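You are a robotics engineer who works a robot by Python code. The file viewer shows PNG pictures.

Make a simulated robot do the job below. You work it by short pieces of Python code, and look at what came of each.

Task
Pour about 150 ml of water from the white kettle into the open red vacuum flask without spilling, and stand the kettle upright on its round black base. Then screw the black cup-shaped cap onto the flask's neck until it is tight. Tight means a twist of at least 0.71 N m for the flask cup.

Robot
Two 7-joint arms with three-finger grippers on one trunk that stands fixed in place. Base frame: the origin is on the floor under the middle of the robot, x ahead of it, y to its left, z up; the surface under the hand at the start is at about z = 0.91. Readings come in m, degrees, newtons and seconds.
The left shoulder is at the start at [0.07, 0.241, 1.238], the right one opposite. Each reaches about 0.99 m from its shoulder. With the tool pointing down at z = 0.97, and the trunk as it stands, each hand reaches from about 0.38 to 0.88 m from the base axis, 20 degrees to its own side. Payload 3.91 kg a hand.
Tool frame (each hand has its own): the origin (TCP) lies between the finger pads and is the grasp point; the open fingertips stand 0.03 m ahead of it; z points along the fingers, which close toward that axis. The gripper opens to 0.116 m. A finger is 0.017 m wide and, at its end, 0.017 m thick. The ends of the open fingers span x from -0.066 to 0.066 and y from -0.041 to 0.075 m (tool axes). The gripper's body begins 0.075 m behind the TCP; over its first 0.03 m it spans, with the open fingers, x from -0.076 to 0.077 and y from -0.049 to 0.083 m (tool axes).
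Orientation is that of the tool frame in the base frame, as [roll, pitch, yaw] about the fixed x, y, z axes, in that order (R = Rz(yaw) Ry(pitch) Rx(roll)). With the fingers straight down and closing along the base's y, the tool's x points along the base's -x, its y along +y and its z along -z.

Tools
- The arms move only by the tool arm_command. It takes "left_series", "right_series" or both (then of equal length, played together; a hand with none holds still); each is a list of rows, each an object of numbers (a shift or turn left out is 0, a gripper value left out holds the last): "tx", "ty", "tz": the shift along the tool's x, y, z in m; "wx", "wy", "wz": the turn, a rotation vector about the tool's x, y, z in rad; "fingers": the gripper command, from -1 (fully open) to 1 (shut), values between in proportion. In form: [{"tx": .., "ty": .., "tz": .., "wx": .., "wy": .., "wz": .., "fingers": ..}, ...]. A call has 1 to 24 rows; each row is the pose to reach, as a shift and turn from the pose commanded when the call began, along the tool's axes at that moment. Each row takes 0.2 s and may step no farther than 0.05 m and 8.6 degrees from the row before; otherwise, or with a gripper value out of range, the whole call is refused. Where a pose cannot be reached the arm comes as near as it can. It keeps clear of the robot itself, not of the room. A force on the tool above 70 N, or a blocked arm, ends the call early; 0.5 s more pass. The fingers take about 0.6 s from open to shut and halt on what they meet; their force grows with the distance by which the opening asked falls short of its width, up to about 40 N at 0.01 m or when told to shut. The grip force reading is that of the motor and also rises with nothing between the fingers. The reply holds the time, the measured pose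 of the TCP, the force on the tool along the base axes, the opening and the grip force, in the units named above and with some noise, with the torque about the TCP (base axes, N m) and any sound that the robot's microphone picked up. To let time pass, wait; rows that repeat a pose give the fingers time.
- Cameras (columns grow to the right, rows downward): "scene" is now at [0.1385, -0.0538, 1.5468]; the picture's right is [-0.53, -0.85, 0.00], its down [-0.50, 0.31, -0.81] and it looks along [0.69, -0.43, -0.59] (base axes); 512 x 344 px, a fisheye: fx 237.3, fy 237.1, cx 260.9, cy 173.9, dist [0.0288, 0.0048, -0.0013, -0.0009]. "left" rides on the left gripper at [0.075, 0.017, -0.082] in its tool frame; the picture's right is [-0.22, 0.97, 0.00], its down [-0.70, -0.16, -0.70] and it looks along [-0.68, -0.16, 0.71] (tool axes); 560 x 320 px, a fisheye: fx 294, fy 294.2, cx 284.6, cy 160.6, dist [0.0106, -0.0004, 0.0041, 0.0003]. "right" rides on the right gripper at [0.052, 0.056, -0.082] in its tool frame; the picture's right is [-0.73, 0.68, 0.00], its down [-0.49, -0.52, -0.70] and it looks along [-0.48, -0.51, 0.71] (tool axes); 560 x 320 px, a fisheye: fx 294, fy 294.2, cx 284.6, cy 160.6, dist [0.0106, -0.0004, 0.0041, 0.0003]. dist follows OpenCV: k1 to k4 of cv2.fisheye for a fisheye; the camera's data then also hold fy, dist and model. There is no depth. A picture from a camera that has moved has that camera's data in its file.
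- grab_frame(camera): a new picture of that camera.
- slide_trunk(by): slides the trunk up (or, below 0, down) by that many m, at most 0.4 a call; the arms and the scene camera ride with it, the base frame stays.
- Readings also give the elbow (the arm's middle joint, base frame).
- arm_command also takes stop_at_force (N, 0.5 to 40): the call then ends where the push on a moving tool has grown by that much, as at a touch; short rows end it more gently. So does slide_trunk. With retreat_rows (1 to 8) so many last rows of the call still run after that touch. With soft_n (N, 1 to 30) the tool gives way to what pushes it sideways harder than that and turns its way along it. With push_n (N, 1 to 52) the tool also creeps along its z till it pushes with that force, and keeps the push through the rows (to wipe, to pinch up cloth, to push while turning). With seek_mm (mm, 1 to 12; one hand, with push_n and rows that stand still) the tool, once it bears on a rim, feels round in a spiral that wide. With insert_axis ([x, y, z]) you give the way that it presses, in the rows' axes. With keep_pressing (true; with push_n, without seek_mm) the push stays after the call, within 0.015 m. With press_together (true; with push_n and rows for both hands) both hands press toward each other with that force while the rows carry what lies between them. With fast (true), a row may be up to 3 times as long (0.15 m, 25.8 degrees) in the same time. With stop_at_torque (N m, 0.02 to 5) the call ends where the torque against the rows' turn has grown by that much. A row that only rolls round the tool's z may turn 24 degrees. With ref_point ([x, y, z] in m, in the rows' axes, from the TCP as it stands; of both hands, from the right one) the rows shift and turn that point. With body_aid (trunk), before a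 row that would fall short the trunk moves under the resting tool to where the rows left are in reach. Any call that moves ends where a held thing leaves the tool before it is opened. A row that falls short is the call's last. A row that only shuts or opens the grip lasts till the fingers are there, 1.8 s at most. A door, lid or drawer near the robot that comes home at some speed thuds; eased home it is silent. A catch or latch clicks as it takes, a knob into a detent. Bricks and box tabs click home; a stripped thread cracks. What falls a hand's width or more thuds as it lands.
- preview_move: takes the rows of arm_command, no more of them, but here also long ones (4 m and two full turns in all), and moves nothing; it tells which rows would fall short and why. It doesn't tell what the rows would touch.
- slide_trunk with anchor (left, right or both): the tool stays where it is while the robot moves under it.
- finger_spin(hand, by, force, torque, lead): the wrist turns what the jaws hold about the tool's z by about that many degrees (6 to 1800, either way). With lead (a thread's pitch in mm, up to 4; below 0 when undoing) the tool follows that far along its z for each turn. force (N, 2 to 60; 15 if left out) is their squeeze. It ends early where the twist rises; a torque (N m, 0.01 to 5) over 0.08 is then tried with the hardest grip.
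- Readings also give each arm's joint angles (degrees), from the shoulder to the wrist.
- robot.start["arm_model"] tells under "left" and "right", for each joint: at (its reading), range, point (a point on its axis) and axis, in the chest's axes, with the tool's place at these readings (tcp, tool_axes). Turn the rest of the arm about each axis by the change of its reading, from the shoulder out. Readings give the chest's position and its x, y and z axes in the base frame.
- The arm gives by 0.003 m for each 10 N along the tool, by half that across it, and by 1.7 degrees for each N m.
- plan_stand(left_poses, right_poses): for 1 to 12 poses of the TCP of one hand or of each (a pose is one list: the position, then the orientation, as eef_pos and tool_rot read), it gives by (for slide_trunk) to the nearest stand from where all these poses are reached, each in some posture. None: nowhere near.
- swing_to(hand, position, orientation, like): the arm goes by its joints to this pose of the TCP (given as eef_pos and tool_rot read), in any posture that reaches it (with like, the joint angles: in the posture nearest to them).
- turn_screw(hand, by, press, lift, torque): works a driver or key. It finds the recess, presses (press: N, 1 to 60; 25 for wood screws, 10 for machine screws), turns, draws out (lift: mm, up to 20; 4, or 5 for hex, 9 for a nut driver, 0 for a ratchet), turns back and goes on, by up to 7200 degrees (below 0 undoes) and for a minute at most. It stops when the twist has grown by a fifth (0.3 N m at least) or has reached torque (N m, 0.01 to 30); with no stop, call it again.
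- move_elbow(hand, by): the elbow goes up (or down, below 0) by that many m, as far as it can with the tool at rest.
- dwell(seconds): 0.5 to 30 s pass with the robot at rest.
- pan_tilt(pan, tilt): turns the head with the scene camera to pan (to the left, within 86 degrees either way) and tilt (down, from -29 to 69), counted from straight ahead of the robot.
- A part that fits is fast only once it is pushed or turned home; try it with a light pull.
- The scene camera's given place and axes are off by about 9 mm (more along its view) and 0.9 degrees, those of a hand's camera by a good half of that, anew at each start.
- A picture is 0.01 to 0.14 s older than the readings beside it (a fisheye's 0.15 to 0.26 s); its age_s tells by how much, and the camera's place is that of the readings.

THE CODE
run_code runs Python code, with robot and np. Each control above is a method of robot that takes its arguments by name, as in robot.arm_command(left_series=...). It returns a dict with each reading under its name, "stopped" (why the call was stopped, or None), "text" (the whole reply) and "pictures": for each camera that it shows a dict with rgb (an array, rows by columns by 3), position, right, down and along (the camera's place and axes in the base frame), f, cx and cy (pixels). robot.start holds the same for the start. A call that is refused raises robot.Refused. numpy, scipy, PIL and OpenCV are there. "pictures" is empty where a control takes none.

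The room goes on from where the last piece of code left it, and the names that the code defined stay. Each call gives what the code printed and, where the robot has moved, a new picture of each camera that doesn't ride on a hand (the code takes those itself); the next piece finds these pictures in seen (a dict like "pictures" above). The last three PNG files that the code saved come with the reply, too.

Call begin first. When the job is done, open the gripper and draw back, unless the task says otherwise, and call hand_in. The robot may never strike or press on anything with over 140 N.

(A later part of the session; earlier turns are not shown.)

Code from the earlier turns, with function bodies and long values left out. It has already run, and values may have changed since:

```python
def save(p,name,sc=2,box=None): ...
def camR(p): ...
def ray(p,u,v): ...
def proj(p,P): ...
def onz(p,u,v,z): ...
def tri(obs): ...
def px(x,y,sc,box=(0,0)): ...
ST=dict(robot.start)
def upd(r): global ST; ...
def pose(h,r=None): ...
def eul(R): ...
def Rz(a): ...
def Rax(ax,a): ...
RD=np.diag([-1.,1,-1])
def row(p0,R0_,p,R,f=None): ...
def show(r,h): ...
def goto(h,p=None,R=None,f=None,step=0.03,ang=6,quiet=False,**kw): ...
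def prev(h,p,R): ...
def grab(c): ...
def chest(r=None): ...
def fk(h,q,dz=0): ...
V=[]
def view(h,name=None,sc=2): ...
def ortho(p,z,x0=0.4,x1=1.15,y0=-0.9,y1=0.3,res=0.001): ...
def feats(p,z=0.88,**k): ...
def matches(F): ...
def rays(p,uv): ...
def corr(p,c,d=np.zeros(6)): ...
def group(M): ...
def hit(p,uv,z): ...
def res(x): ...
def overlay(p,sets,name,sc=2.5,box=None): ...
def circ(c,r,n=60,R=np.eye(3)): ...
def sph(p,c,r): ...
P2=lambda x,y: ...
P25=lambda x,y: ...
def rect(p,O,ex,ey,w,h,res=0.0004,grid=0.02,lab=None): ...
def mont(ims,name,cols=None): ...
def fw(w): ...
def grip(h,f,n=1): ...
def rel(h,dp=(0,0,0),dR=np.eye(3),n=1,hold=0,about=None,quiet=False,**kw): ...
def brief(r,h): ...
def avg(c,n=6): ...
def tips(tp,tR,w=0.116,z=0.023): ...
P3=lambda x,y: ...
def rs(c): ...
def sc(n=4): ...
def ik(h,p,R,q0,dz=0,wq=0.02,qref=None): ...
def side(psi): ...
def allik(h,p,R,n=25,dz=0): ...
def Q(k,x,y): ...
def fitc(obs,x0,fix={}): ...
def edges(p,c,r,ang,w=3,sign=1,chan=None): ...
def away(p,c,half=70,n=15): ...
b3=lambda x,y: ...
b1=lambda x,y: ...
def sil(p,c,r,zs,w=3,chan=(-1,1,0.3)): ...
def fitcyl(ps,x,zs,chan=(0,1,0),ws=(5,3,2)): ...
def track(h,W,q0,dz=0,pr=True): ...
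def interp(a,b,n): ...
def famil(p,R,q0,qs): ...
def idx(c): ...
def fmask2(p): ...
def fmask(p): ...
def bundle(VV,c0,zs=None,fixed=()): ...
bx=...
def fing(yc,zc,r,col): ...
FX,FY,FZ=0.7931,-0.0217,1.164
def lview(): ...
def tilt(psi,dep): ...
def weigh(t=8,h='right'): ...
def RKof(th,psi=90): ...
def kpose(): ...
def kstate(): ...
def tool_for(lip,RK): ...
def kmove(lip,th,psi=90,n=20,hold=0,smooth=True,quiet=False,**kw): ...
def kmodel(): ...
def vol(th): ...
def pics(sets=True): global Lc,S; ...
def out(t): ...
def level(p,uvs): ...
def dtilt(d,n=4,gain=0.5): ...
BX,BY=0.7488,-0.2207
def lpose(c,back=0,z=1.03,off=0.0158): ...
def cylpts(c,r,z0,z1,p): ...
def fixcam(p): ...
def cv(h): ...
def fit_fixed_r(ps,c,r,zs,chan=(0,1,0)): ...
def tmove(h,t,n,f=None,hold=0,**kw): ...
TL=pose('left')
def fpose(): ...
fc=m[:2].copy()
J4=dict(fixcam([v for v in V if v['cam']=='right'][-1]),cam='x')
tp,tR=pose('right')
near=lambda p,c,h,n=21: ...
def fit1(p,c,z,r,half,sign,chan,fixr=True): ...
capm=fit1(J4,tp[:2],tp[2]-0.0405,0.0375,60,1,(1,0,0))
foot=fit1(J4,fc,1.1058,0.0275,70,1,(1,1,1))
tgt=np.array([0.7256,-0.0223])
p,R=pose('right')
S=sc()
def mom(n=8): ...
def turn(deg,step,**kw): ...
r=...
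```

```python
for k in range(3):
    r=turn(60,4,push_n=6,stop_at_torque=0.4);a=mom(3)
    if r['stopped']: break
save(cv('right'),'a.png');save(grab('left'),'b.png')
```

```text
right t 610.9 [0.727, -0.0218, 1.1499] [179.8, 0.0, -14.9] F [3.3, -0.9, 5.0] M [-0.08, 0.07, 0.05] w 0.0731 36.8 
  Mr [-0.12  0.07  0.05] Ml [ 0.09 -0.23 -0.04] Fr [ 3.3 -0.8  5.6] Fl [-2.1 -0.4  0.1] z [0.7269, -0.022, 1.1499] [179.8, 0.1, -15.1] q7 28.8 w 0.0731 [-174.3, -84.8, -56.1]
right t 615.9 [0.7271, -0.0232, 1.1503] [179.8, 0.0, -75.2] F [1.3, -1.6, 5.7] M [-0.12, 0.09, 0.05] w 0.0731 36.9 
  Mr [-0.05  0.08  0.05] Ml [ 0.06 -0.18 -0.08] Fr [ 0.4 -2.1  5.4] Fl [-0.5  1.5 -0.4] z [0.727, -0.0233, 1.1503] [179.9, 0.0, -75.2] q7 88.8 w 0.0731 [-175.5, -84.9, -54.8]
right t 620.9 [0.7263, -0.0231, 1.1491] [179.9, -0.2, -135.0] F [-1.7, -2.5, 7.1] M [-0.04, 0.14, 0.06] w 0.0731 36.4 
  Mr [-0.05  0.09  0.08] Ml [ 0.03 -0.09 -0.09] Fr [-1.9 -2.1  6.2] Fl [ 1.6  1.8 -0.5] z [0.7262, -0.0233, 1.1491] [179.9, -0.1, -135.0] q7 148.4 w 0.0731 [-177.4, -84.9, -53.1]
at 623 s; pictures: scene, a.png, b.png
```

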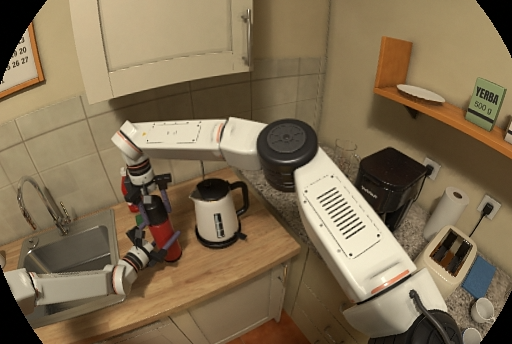

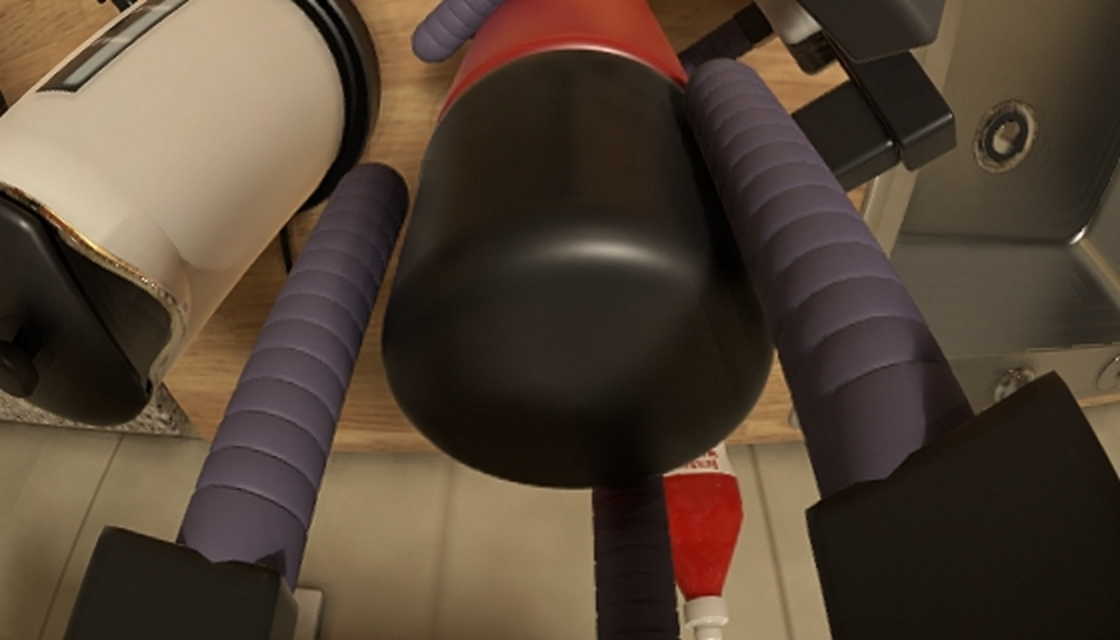

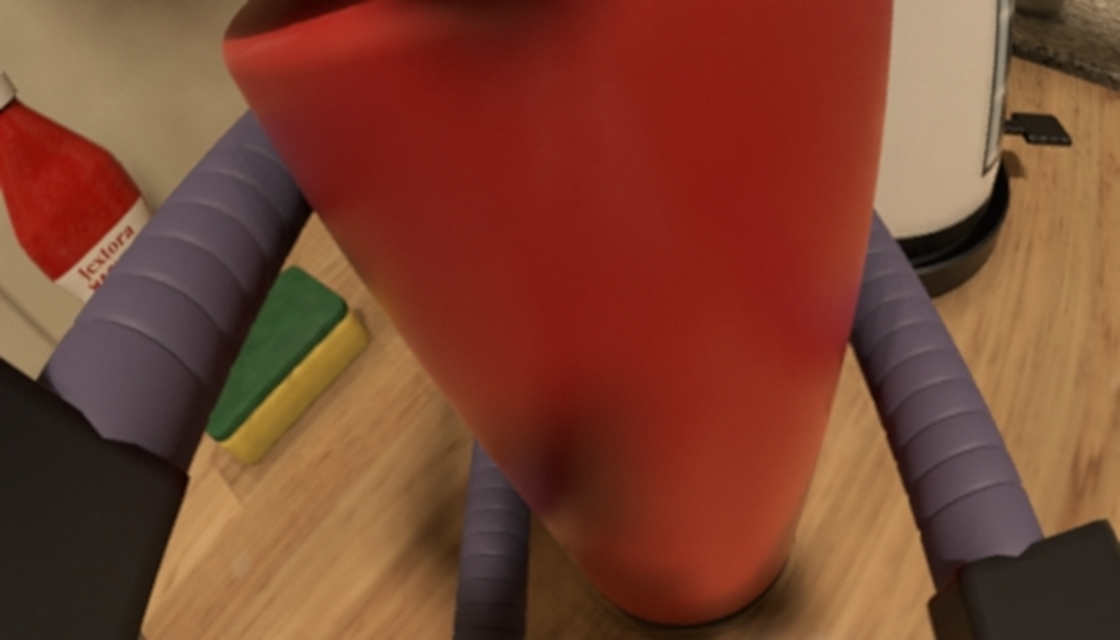

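```python
rel('right',[0,0,0.0012],n=1,hold=1)
grip('right',fw(0.081))
r=turn(-240,12,stop_at_torque=0.25)
show(ST,'right')
if not r['stopped']:
    grip('right',1);mom(3)
    for k in range(4):
        r=turn(45,3,push_n=6,stop_at_torque=0.35);a=mom(3)
        if r['stopped']: break
save(cv('right'),'a.png')
```

```text
right t 623.4 [0.7258, -0.0234, 1.149] [179.8, 0.0, -134.9] F [-0.3, -2.1, 4.1] M [0.01, 0.06, 0.04] w 0.0731 36.7 
right t 624.6 pos [0.7258, -0.0233, 1.1491] rot [179.9, -0.1, -134.8] F [-0.2, 0.0, -0.8] M [0.0, -0.04, 0.03] w 0.0807 0.1 q [107.2, 10.9, 70.6, 60.5, 80.6, 102.5, 148.6] elb [0.4244, -0.2828, 1.3999]  
  >> right joints allow a turn about the tool's z of: [20.0, -320.0]
right t 628.9 [0.7262, -0.0211, 1.1496] [-179.8, -0.2, 104.9] F [0.4, -0.6, 0.2] M [0.02, -0.02, 0.04] w 0.0807 0.0 
right t 628.9 pos [0.7262, -0.0211, 1.1496] rot [-179.8, -0.2, 104.9] F [0.4, -0.6, 0.2] M [0.02, -0.02, 0.04] w 0.0807 0.0 q [109.3, 9.9, 66.4, 60.2, 86.0, 99.7, -91.1] elb [0.4249, -0.2751, 1.4101]  
  >> right joints allow a turn about the tool's z of: [260.0, -80.0]
right t 630.0 pos [0.7265, -0.0208, 1.1498] rot [-179.7, -0.1, 104.8] F [-0.4, -0.2, -0.5] M [-0.04, 0.0, -0.05] w 0.071 39.6 q [109.3, 9.9, 66.4, 60.1, 86.0, 99.8, -91.0] elb [0.424, -0.2769, 1.4124]  
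  >> right joints allow a turn about the tool's z of: [260.0, -80.0]
  Mr [-0.06  0.01 -0.01] Ml [ 0.08 -0.15 -0.01] Fr [-0.1 -0.4  0.1] Fl [-0.4  0.4  0.7] z [0.7264, -0.0211, 1.1497] [-179.8, -0.2, 104.8] q7 -91.0 w 0.071 [-175.8, -84.8, -54.4]
right t 634.8 [0.7263, -0.0211, 1.1493] [-179.8, -0.2, 67.5] F [0.4, 1.9, 0.4] M [0.09, -0.06, -0.32] w 0.071 39.6 stopped in row 14 (right hand): the torque grew by the amount asked; the commanded pose is now the measured one
  >> stopped in row 14 (right hand): the torque grew by the amount asked; the commanded pose is now the measured one
  Mr [ 0.07 -0.03 -0.34] Ml [ 0.04 -0.12  0.38] Fr [0.7 1.2 0.2] Fl [-1.2 -1.5 -2.9] z [0.7265, -0.0211, 1.1493] [-179.9, -0.2, 67.6] q7 -53.2 w 0.071 [-174.1, -84.8, -56.1]
at 637 s; pictures: scene, a.png
```

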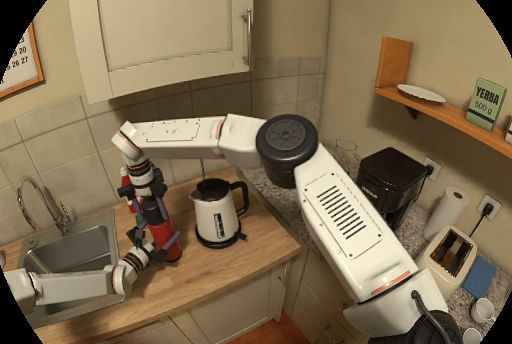

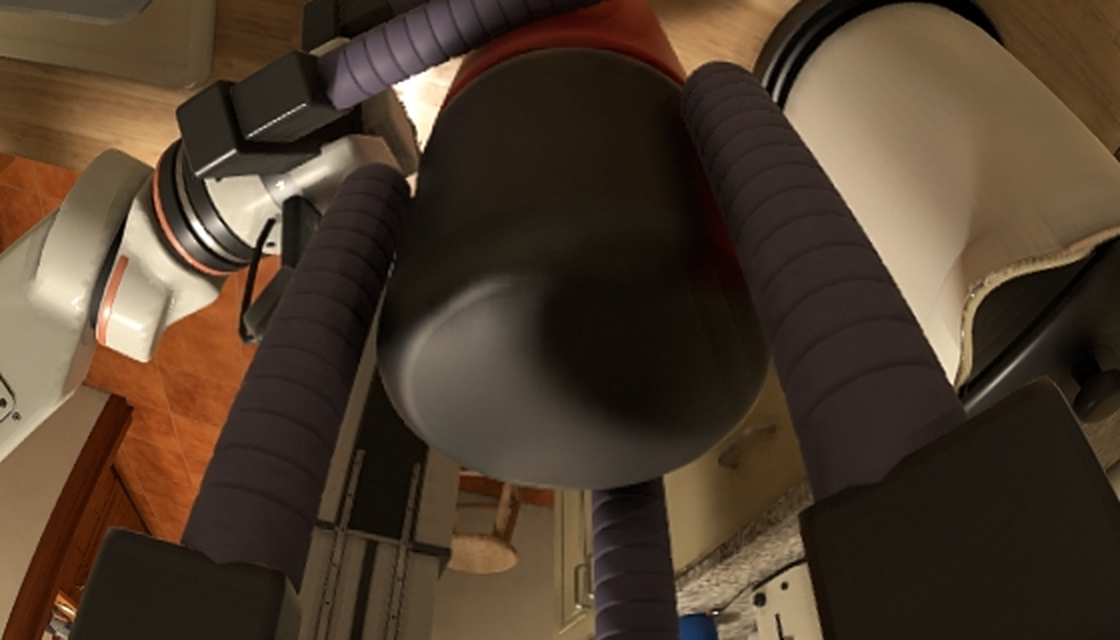

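```python
def step(d):
    r=upd(robot.arm_command(right_series=[dict(wz=float(np.radians(d*i/2))) for i in (1,2,2)]))
    if r['stopped'] or 'ound' in r['text']: brief(r,'right')
    return r,mom(2)
for k in range(14):
    r,a=step(1.2)
    if r['stopped'] or a[2]>0.6: break
```

```text
Mr [ 0.   -0.04 -0.04] Ml [ 0.1  -0.06  0.06] Fr [0.4 1.5 0.3] Fl [-0.1 -1.8 -3.6] z [0.7265, -0.0214, 1.1493] [-180.0, -0.2, 67.1] q7 -52.6 w 0.071 [-173.8, -84.9, -56.9]
  Mr [ 0.04 -0.05  0.34] Ml [ 0.02  0.01 -0.33] Fr [-0.3  0.5  0.3] Fl [ 0.1 -0.2 -4. ] z [0.7263, -0.0209, 1.1493] [-179.7, 0.0, 66.4] q7 -52.0 w 0.071 [-175.1, -84.8, -56.2]
  Mr [-0.01 -0.06  0.48] Ml [ 0.04 -0.   -0.52] Fr [-0.5  0.7  0.5] Fl [ 0.7 -0.4 -4.1] z [0.7264, -0.0206, 1.1493] [-179.8, 0.1, 65.4] q7 -51.2 w 0.071 [-176.1, -84.9, -55.4]
  Mr [ 0.02 -0.02  0.48] Ml [ 0.08  0.01 -0.48] Fr [-0.4  0.9  0.3] Fl [ 0.7 -0.2 -3.8] z [0.7262, -0.021, 1.1493] [-179.8, -0.1, 64.3] q7 -50.1 w 0.071 [-175.5, -84.8, -56.2]
  Mr [ 0.08 -0.03  0.64] Ml [ 0.08  0.05 -0.6 ] Fr [-1.3  1.3  0.5] Fl [ 1.4 -1.1 -3.8] z [0.7266, -0.0213, 1.1493] [-179.7, 0.0, 63.3] q7 -49.1 w 0.071 [-175.7, -84.7, -56.0]
at 646 s; pictures: scene
```

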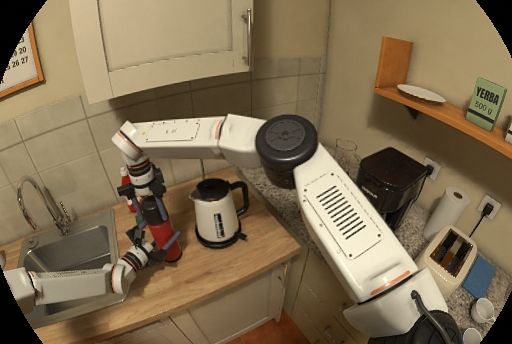

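```python
for k in range(12):
    r,a=step(1.0)
    if r['stopped'] or (a[2]-a[5])/2>0.88: break
a=mom(8);print(ST['text'][-300:])
```

```text
Mr [ 0.05 -0.08  0.6 ] Ml [ 0.12  0.   -0.58] Fr [-0.5  1.5  0.2] Fl [ 0.8 -1.6 -3.6] z [0.7263, -0.0215, 1.1493] [-179.7, -0.2, 62.3] q7 -48.1 w 0.071 [-175.0, -84.7, -56.8]
  Mr [ 0.04 -0.09  0.7 ] Ml [ 0.08  0.06 -0.68] Fr [-0.6  1.1  0.6] Fl [ 0.6 -0.9 -3.5] z [0.7262, -0.0213, 1.1493] [-179.7, -0.1, 61.2] q7 -46.9 w 0.071 [-175.1, -84.8, -56.8]
  Mr [ 0.05 -0.04  0.72] Ml [ 0.11 -0.   -0.73] Fr [-0.2  1.5  0.3] Fl [ 0.1 -1.5 -3.7] z [0.726, -0.0215, 1.1493] [-179.8, -0.2, 60.5] q7 -46.1 w 0.071 [-174.5, -84.6, -57.4]
  Mr [-0.08 -0.02  0.78] Ml [ 0.08 -0.02 -0.75] Fr [-0.6  0.8  2.7] Fl [ 0.5 -0.8 -4.3] z [0.7259, -0.021, 1.1492] [-179.9, -0.1, 59.5] q7 -44.9 w 0.071 [-174.8, -84.8, -57.4]
  Mr [ 0.03 -0.06  0.84] Ml [ 0.07 -0.01 -0.81] Fr [0.1 1.7 0.8] Fl [ 0.3 -1.3 -3.5] z [0.7258, -0.0213, 1.1492] [-179.9, 0.0, 58.7] q7 -44.2 w 0.071 [-174.2, -84.9, -58.1]
  Mr [0.1  0.02 0.9 ] Ml [ 0.09  0.06 -0.85] Fr [-1.7  1.3  0.9] Fl [ 1.9 -1.2 -3.6] z [0.7266, -0.0214, 1.1493] [-179.7, -0.1, 57.6] q7 -43.5 w 0.071 [-175.8, -84.7, -56.6]
  Mr [ 0.   -0.06  0.96] Ml [ 0.1   0.02 -0.9 ] Fr [-1.1  1.9  2.8] Fl [ 2.  -1.  -3.5] z [0.7263, -0.0214, 1.1493] [-179.8, -0.1, 56.9] q7 -42.6 w 0.071 [-175.0, -84.6, -57.3]
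  Mr [ 0.02 -0.06  0.92] Ml [ 0.1   0.03 -0.86] Fr [-1.3  1.5  2.5] Fl [ 1.9 -1.2 -3.7] z [0.7263, -0.0215, 1.1493] [-179.7, -0.2, 56.8] q7 -42.6 w 0.071 [-175.2, -84.6, -56.9]
4
right_joint angles: [108.9, 10.4, 67.3, 60.6, 84.9, 100.0, -42.6]
right_elbow: [0.4244, -0.2762, 1.4081]
trunk travel left (down, up): [-0.838, 0.002]
chest position: [0.0067, 0.001, 1.3008]
chest axes: [[1.0, 0.0, -0.0054], [0.0, 1.0, -0.0005], [0.0054, 0.0005, 1.0]]
head pan, tilt: [-32.2, 35.5]
at 662 s; pictures: scene
```

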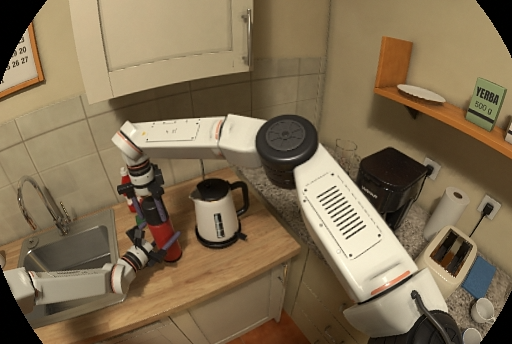

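```python
for k in range(4):
    r,a=step(1.0)
    if r['stopped'] or (a[2]-a[5])/2>0.98: break
a=mom(6)
grip('right',fw(0.082));mom(2)
r=rel('right',[0,0,0.07],n=8,stop_at_force=4)
goto('right',[0.62,-0.12,1.25],None,f=-1)
K1=cv('right');S=sc();save(S,'s.png',8,(110,160,220,270));save(K1,'a.png')
```

```text
Mr [ 0.04 -0.06  1.  ] Ml [ 0.04  0.   -0.96] Fr [-0.4  0.7  0.5] Fl [ 1.1 -0.8 -3.4] z [0.726, -0.0212, 1.1492] [-179.9, 0.0, 55.9] q7 -41.6 w 0.071 [-175.1, -84.7, -57.1]
  Mr [-0.02  0.    1.  ] Ml [ 0.06 -0.   -1.  ] Fr [-1.5 -0.6  0.8] Fl [ 1.4  0.3 -3.6] z [0.7262, -0.0207, 1.1492] [-179.7, 0.1, 54.9] q7 -40.7 w 0.071 [-176.4, -84.8, -56.0]
  Mr [-0.05 -0.02  0.96] Ml [-0.    0.08 -0.98] Fr [-1.4 -0.6  0.7] Fl [ 1.4  0.4 -3.7] z [0.7262, -0.0207, 1.1492] [-179.8, 0.1, 54.7] q7 -40.6 w 0.071 [-176.5, -84.8, -55.8]
right t 668.6 pos [0.7272, -0.0222, 1.1483] rot [-179.8, -0.1, 53.5] F [0.3, -0.3, -0.3] M [-0.03, 0.03, 0.03] w 0.0818 0.7 q [108.8, 10.2, 67.4, 60.4, 84.8, 100.0, -39.3] elb [0.4254, -0.2775, 1.4084]  
  >> right joints allow a turn about the tool's z of: [210.0, -130.0]
  Mr [0. 0. 0.] Ml [ 0.02 -0.04 -0.  ] Fr [-0.  -0.   0.2] Fl [-0.2 -0.4 -3.4] z [0.7271, -0.0222, 1.1481] [-179.6, -0.2, 53.3] q7 -39.1 w 0.0818 [-174.8, -84.8, -56.0]
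right t 672.8 [0.7263, -0.0218, 1.2174] [-179.7, -0.2, 53.3] F [-0.5, -1.1, 0.5] M [0.0, -0.01, -0.03] w 0.0818 0.0 
right t 674.4 pos [0.6193, -0.118, 1.2497] rot [-179.6, -0.2, 53.3] F [0.0, 1.1, 0.0] M [-0.04, 0.01, -0.02] w 0.1159 0.1 q [124.3, 31.9, 68.0, 90.1, 84.9, 106.3, -34.9] elb [0.35, -0.4121, 1.4784]  
  >> right joints allow a turn about the tool's z of: [210.0, -130.0]
at 675 s; pictures: scene, s.png, a.png
```

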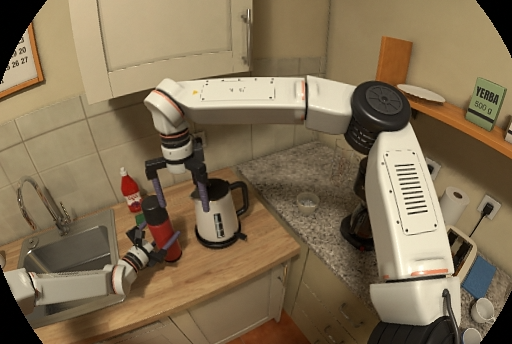

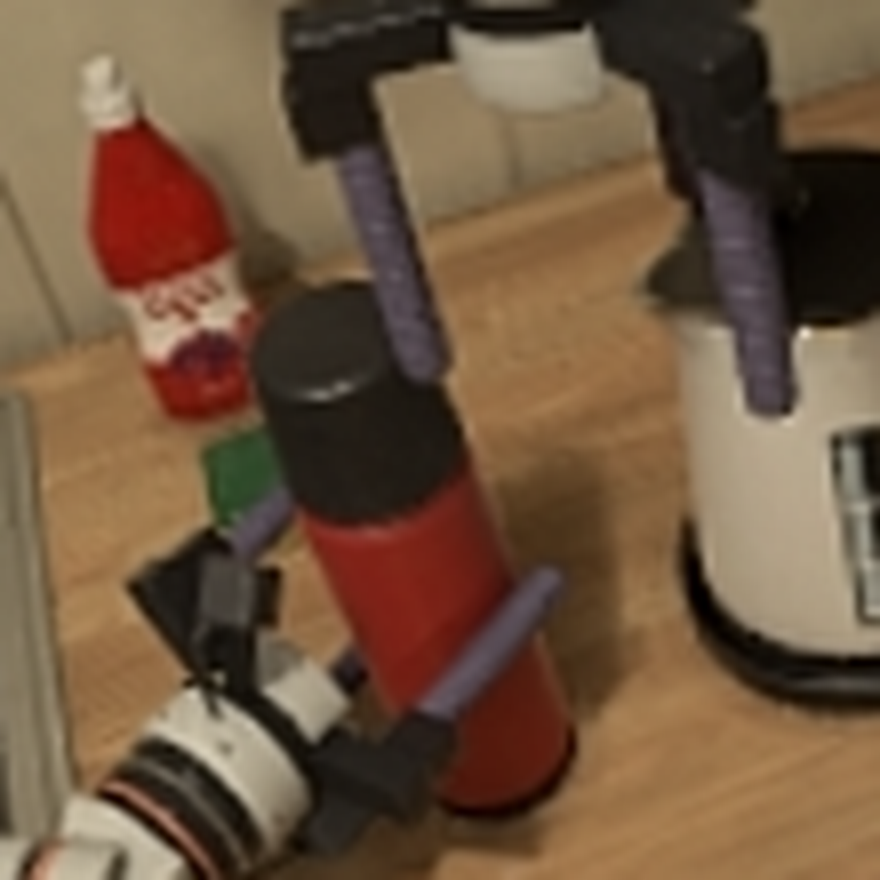

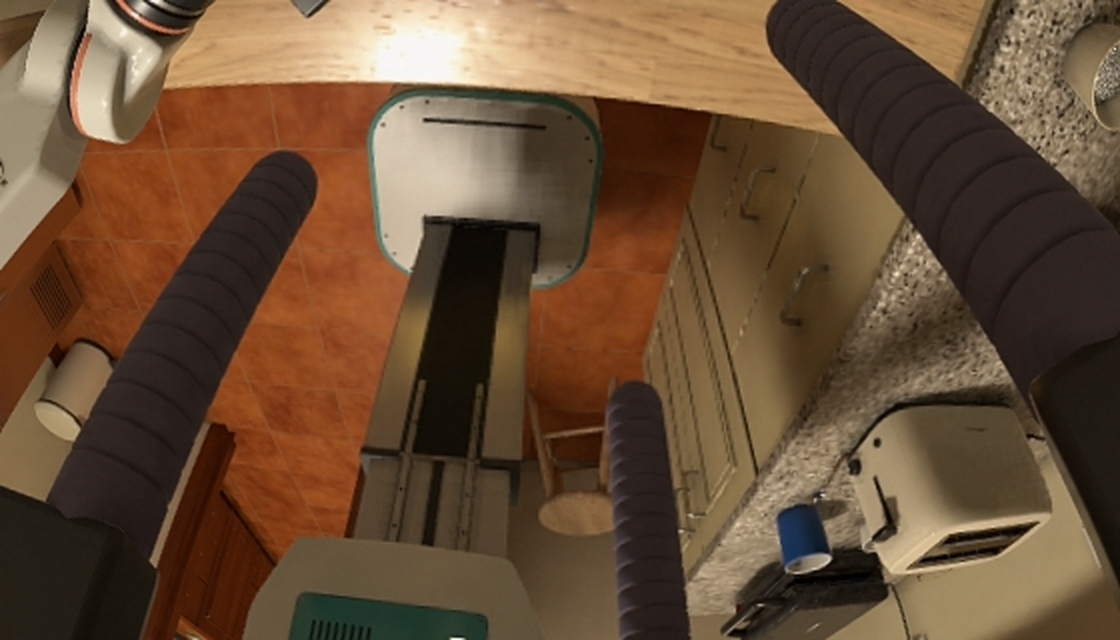

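```python
rel('left',[0,0,0.012],n=4);print(weigh(4,'left'))
p,R=pose('left');rel('left',[*(TL[0][:2]-p[:2]),0],n=12,hold=2);print(fpose())
r=rel('left',[0,0,-0.02],n=14,stop_at_force=4);print(fpose())
w=weigh(1.5,'left');print(w)
if w[2]<-1.5: rel('left',[0,0,-0.001],n=2,hold=5)
grip('left',fw(0.107));tmove('left',[0,-0.0012,0],2,f=-1,hold=3)
H5=cv('left');tp,tR=pose('left');cL=fit_fixed_r([H5],[FX,FY],0.0372,np.linspace(0.95,1.05,16));off=tR.T@(np.r_[cL[0],1.03]-tp);print(cL,off)
if abs(off[1]-0.0166)<0.003:
    r=tmove('left',[0,float(off[1]-0.0166)*0.5,-0.06],10,stop_at_force=2.5)
save(cv('left'),'a.png')
```

```text
left t 676.2 [0.7416, -0.0174, 1.039] [-174.4, -84.9, -56.4] F [0.2, 0.3, -6.5] M [0.0, -0.12, -0.01] w 0.1012 39.2 
[ 0.16  0.   -5.3 ]
left t 683.1 [0.8099, -0.0195, 1.0394] [-174.1, -84.9, -56.7] F [0.56, -0.41, -5.33] M [0.05, -0.06, -0.04] w 0.1012 39.6 
(array([ 0.7919, -0.0247,  0.9216]), array([-0.0003, -0.0002,  1.    ]))
left t 685.9 [0.8099, -0.0185, 1.0288] [-174.7, -84.8, -56.1] F [1.3, -0.4, -2.6] M [-0.12, -0.14, 0.02] w 0.1012 39.2 stopped in row 11 (left hand): the force on the tool changed by as much as was asked; the commanded pose now lies on the row's line, as far along as the tool got
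  >> stopped in row 11 (left hand): the force on the tool changed by as much as was asked; the commanded pose now lies on the row's line, as far along as the tool got
(array([ 0.7917, -0.0236,  0.911 ]), array([ 0.0015, -0.0011,  1.    ]))
[ 0.04 -0.37 -2.6 ]
left t 688.8 [0.8101, -0.0186, 1.0288] [-174.7, -84.8, -56.1] F [0.22, 0.45, 0.06] M [0.04, 0.0, 0.02] w 0.1012 39.4 
left t 690.4 pos [0.8105, -0.0184, 1.0266] rot [-175.0, -84.8, -55.7] F [-0.4, -0.6, 0.3] M [-0.01, -0.02, 0.04] w 0.1067 0.0 q [95.2, 17.9, 40.3, 73.2, 114.0, -45.1, 19.6] elb [0.4272, 0.3358, 1.3089]  
  >> left joints allow a turn about the tool's z of: [220.0, -150.0]
left t 691.8 [0.81, -0.0186, 1.0268] [-175.6, -84.7, -55.3] F [-0.43, -0.12, -0.17] M [-0.02, 0.01, -0.01] w 0.1159 0.1 
(array([ 0.7919, -0.022 ]), 0.25, 21) [ 0.0025  0.0161 -0.0091]
left t 695.5 [0.773, 0.0291, 1.032] [-175.6, -84.7, -55.3] F [-0.5, -0.2, 0.4] M [-0.04, 0.0, 0.0] w 0.1159 0.1
at 696 s; pictures: scene, a.png
```

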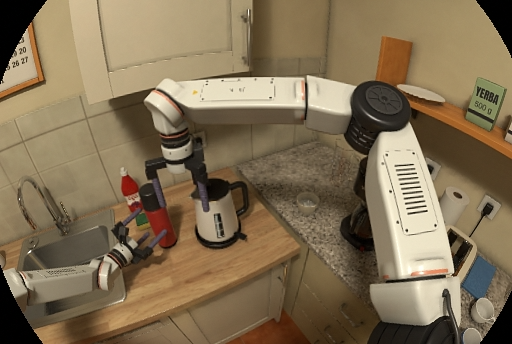

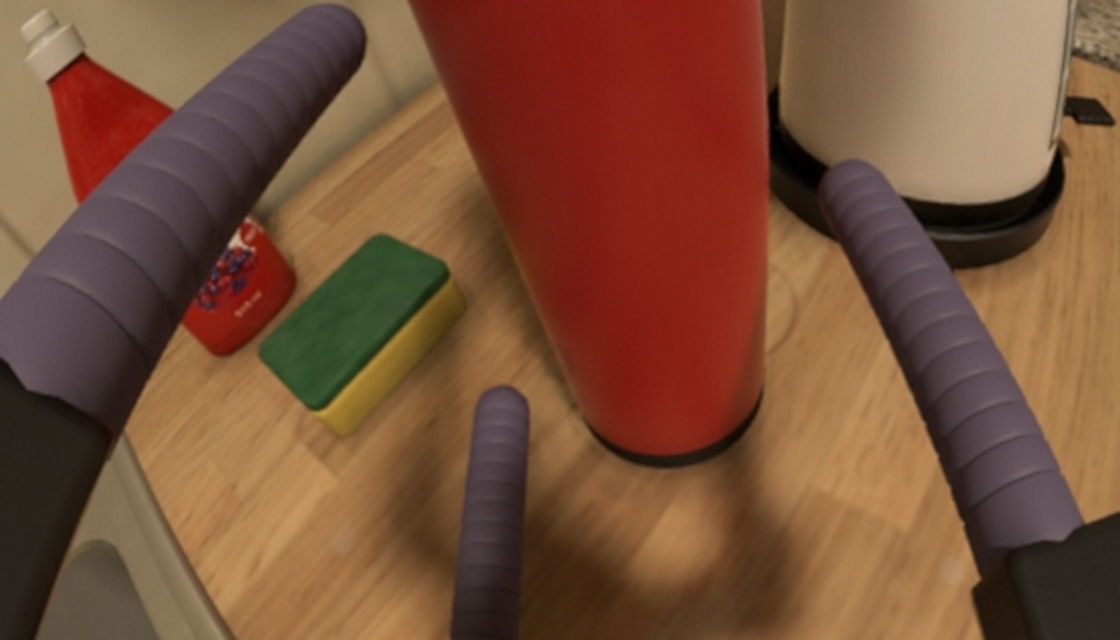

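```python
tmove('left',[0,0,-0.05],4)
goto('left',[0.68,0.17,1.20],tilt(-52,5),quiet=True);Lf=cv('left')
goto('left',[0.62,0.27,1.25],tilt(-40,15))
goto('right',[0.56,-0.34,1.24],Rz(100)@RD,quiet=True);Rf=cv('right')
goto('right',[0.52,-0.40,1.34],Rz(90)@RD)
robot.dwell(seconds=2)
S=sc();O=np.array([BX,BY,0.926])
overlay(S,[],'s.png',4,(40,120,360,330));save(Lf,'a.png',2.5);overlay(Rf,[circ(bx[:3],bx[3]),circ(O+[0,0,0.194],0.061)],'b.png');
```

```text
left t 697.3 [0.7397, 0.067, 1.0374] [-175.6, -84.8, -55.1] F [-0.7, -0.4, 0.3] M [0.0, -0.02, 0.01] w 0.1159 0.0 
left t 702.6 pos [0.6188, 0.2697, 1.2503] rot [178.7, -75.0, -38.9] F [-0.1, 0.0, -0.2] M [0.0, -0.02, 0.02] w 0.1159 0.0 q [170.4, 52.3, -7.0, 124.1, 86.7, -25.7, 36.2] elb [0.1404, 0.5352, 1.5168]  
  >> left joints allow a turn about the tool's z of: [210.0, -130.0]
right t 710.4 pos [0.5186, -0.3981, 1.341] rot [179.9, 0.2, -90.0] F [0.3, 0.5, -0.1] M [-0.01, 0.04, -0.02] w 0.1159 0.2 q [148.7, 64.6, 55.3, 99.1, 66.0, 134.0, 71.1] elb [0.1796, -0.5657, 1.4468]  
  >> right joints allow a turn about the tool's z of: [120.0, -240.0]
at 712 s; pictures: scene, s.png, a.png, b.png
```

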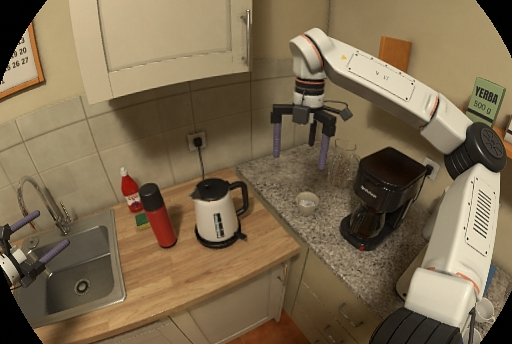

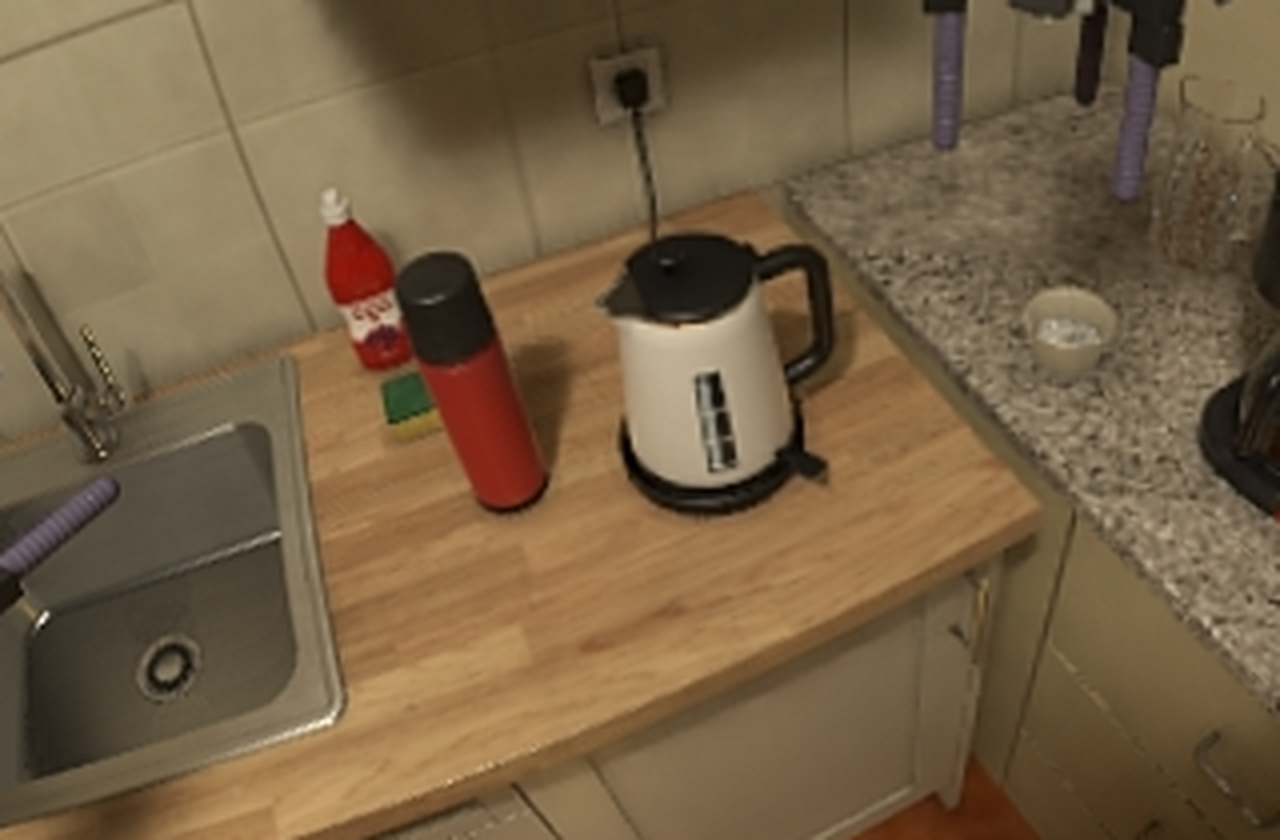

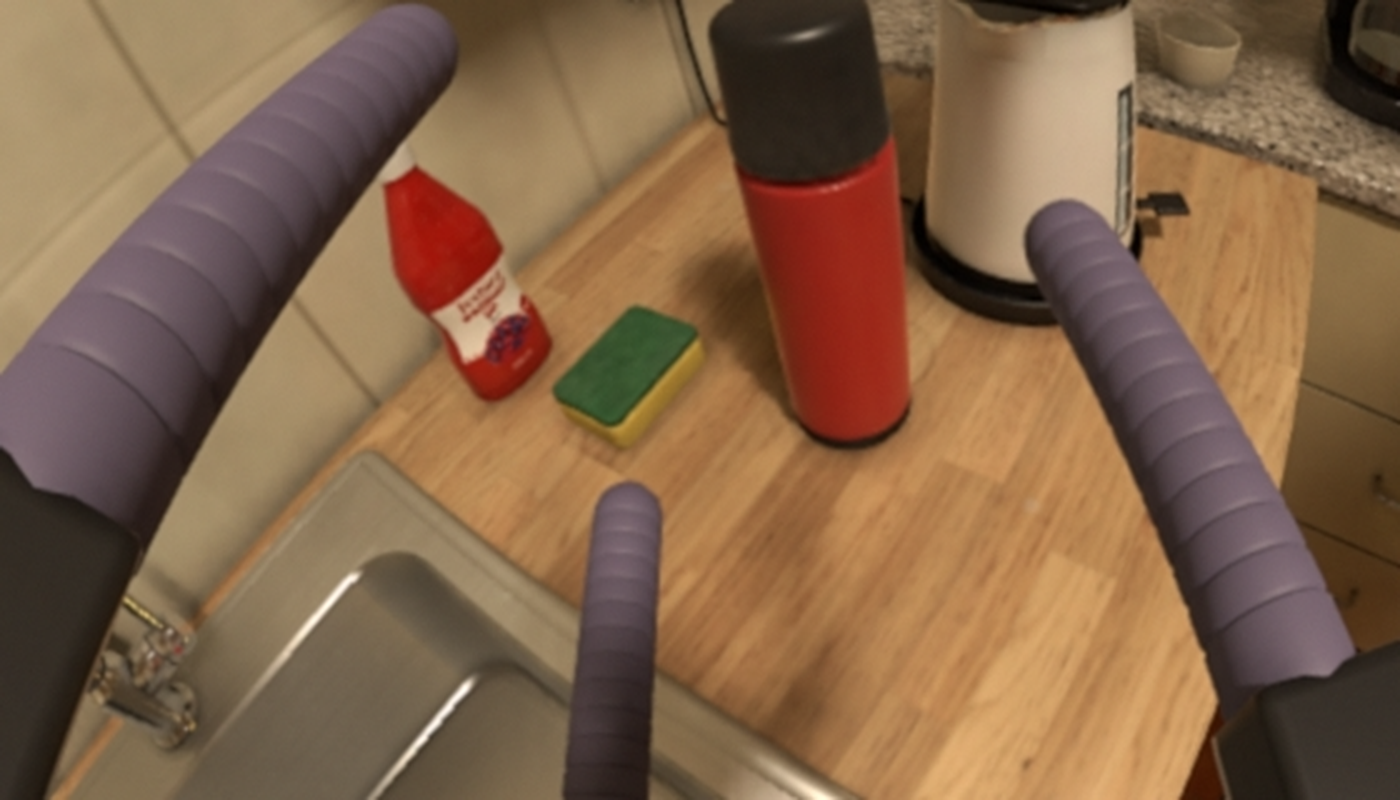

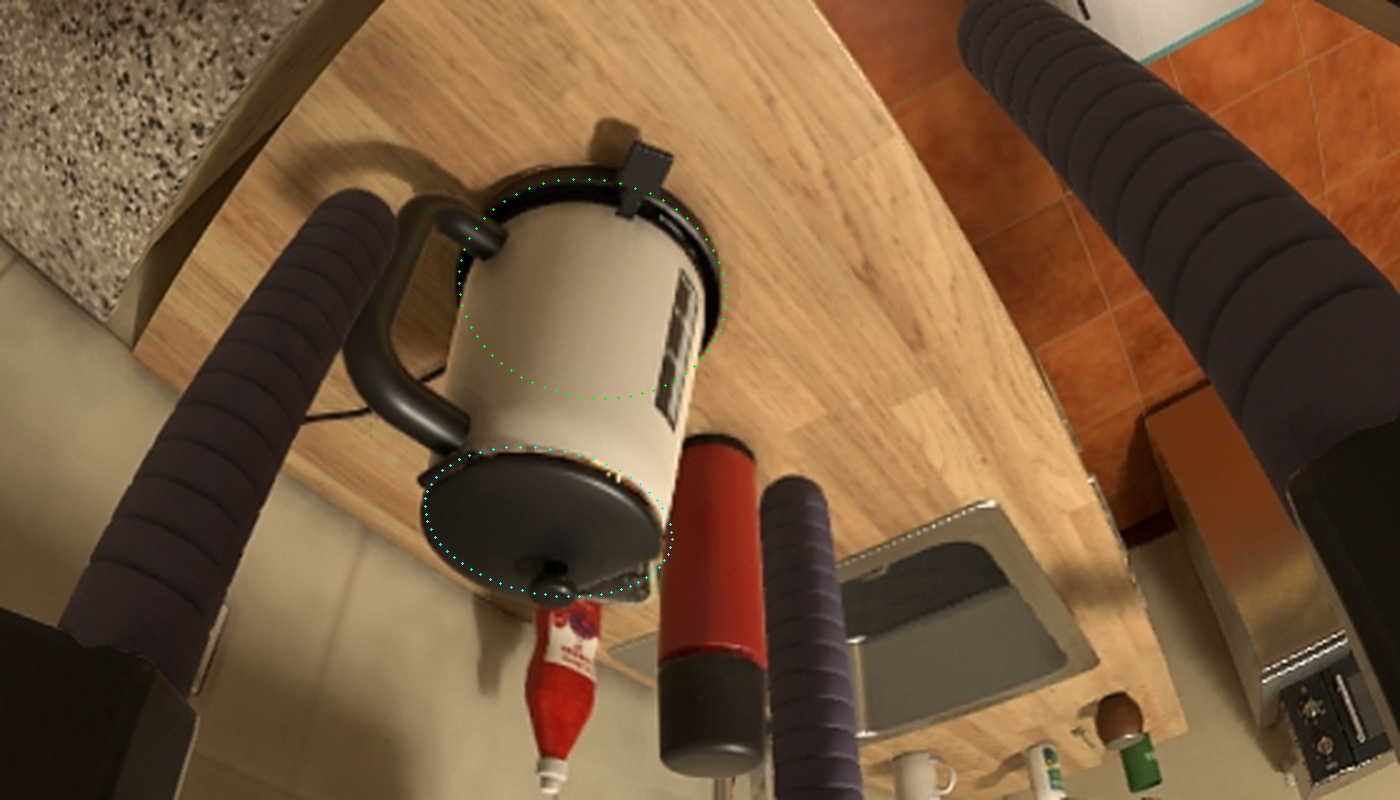

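Request:
hand_in()

```text
Handed in.
```

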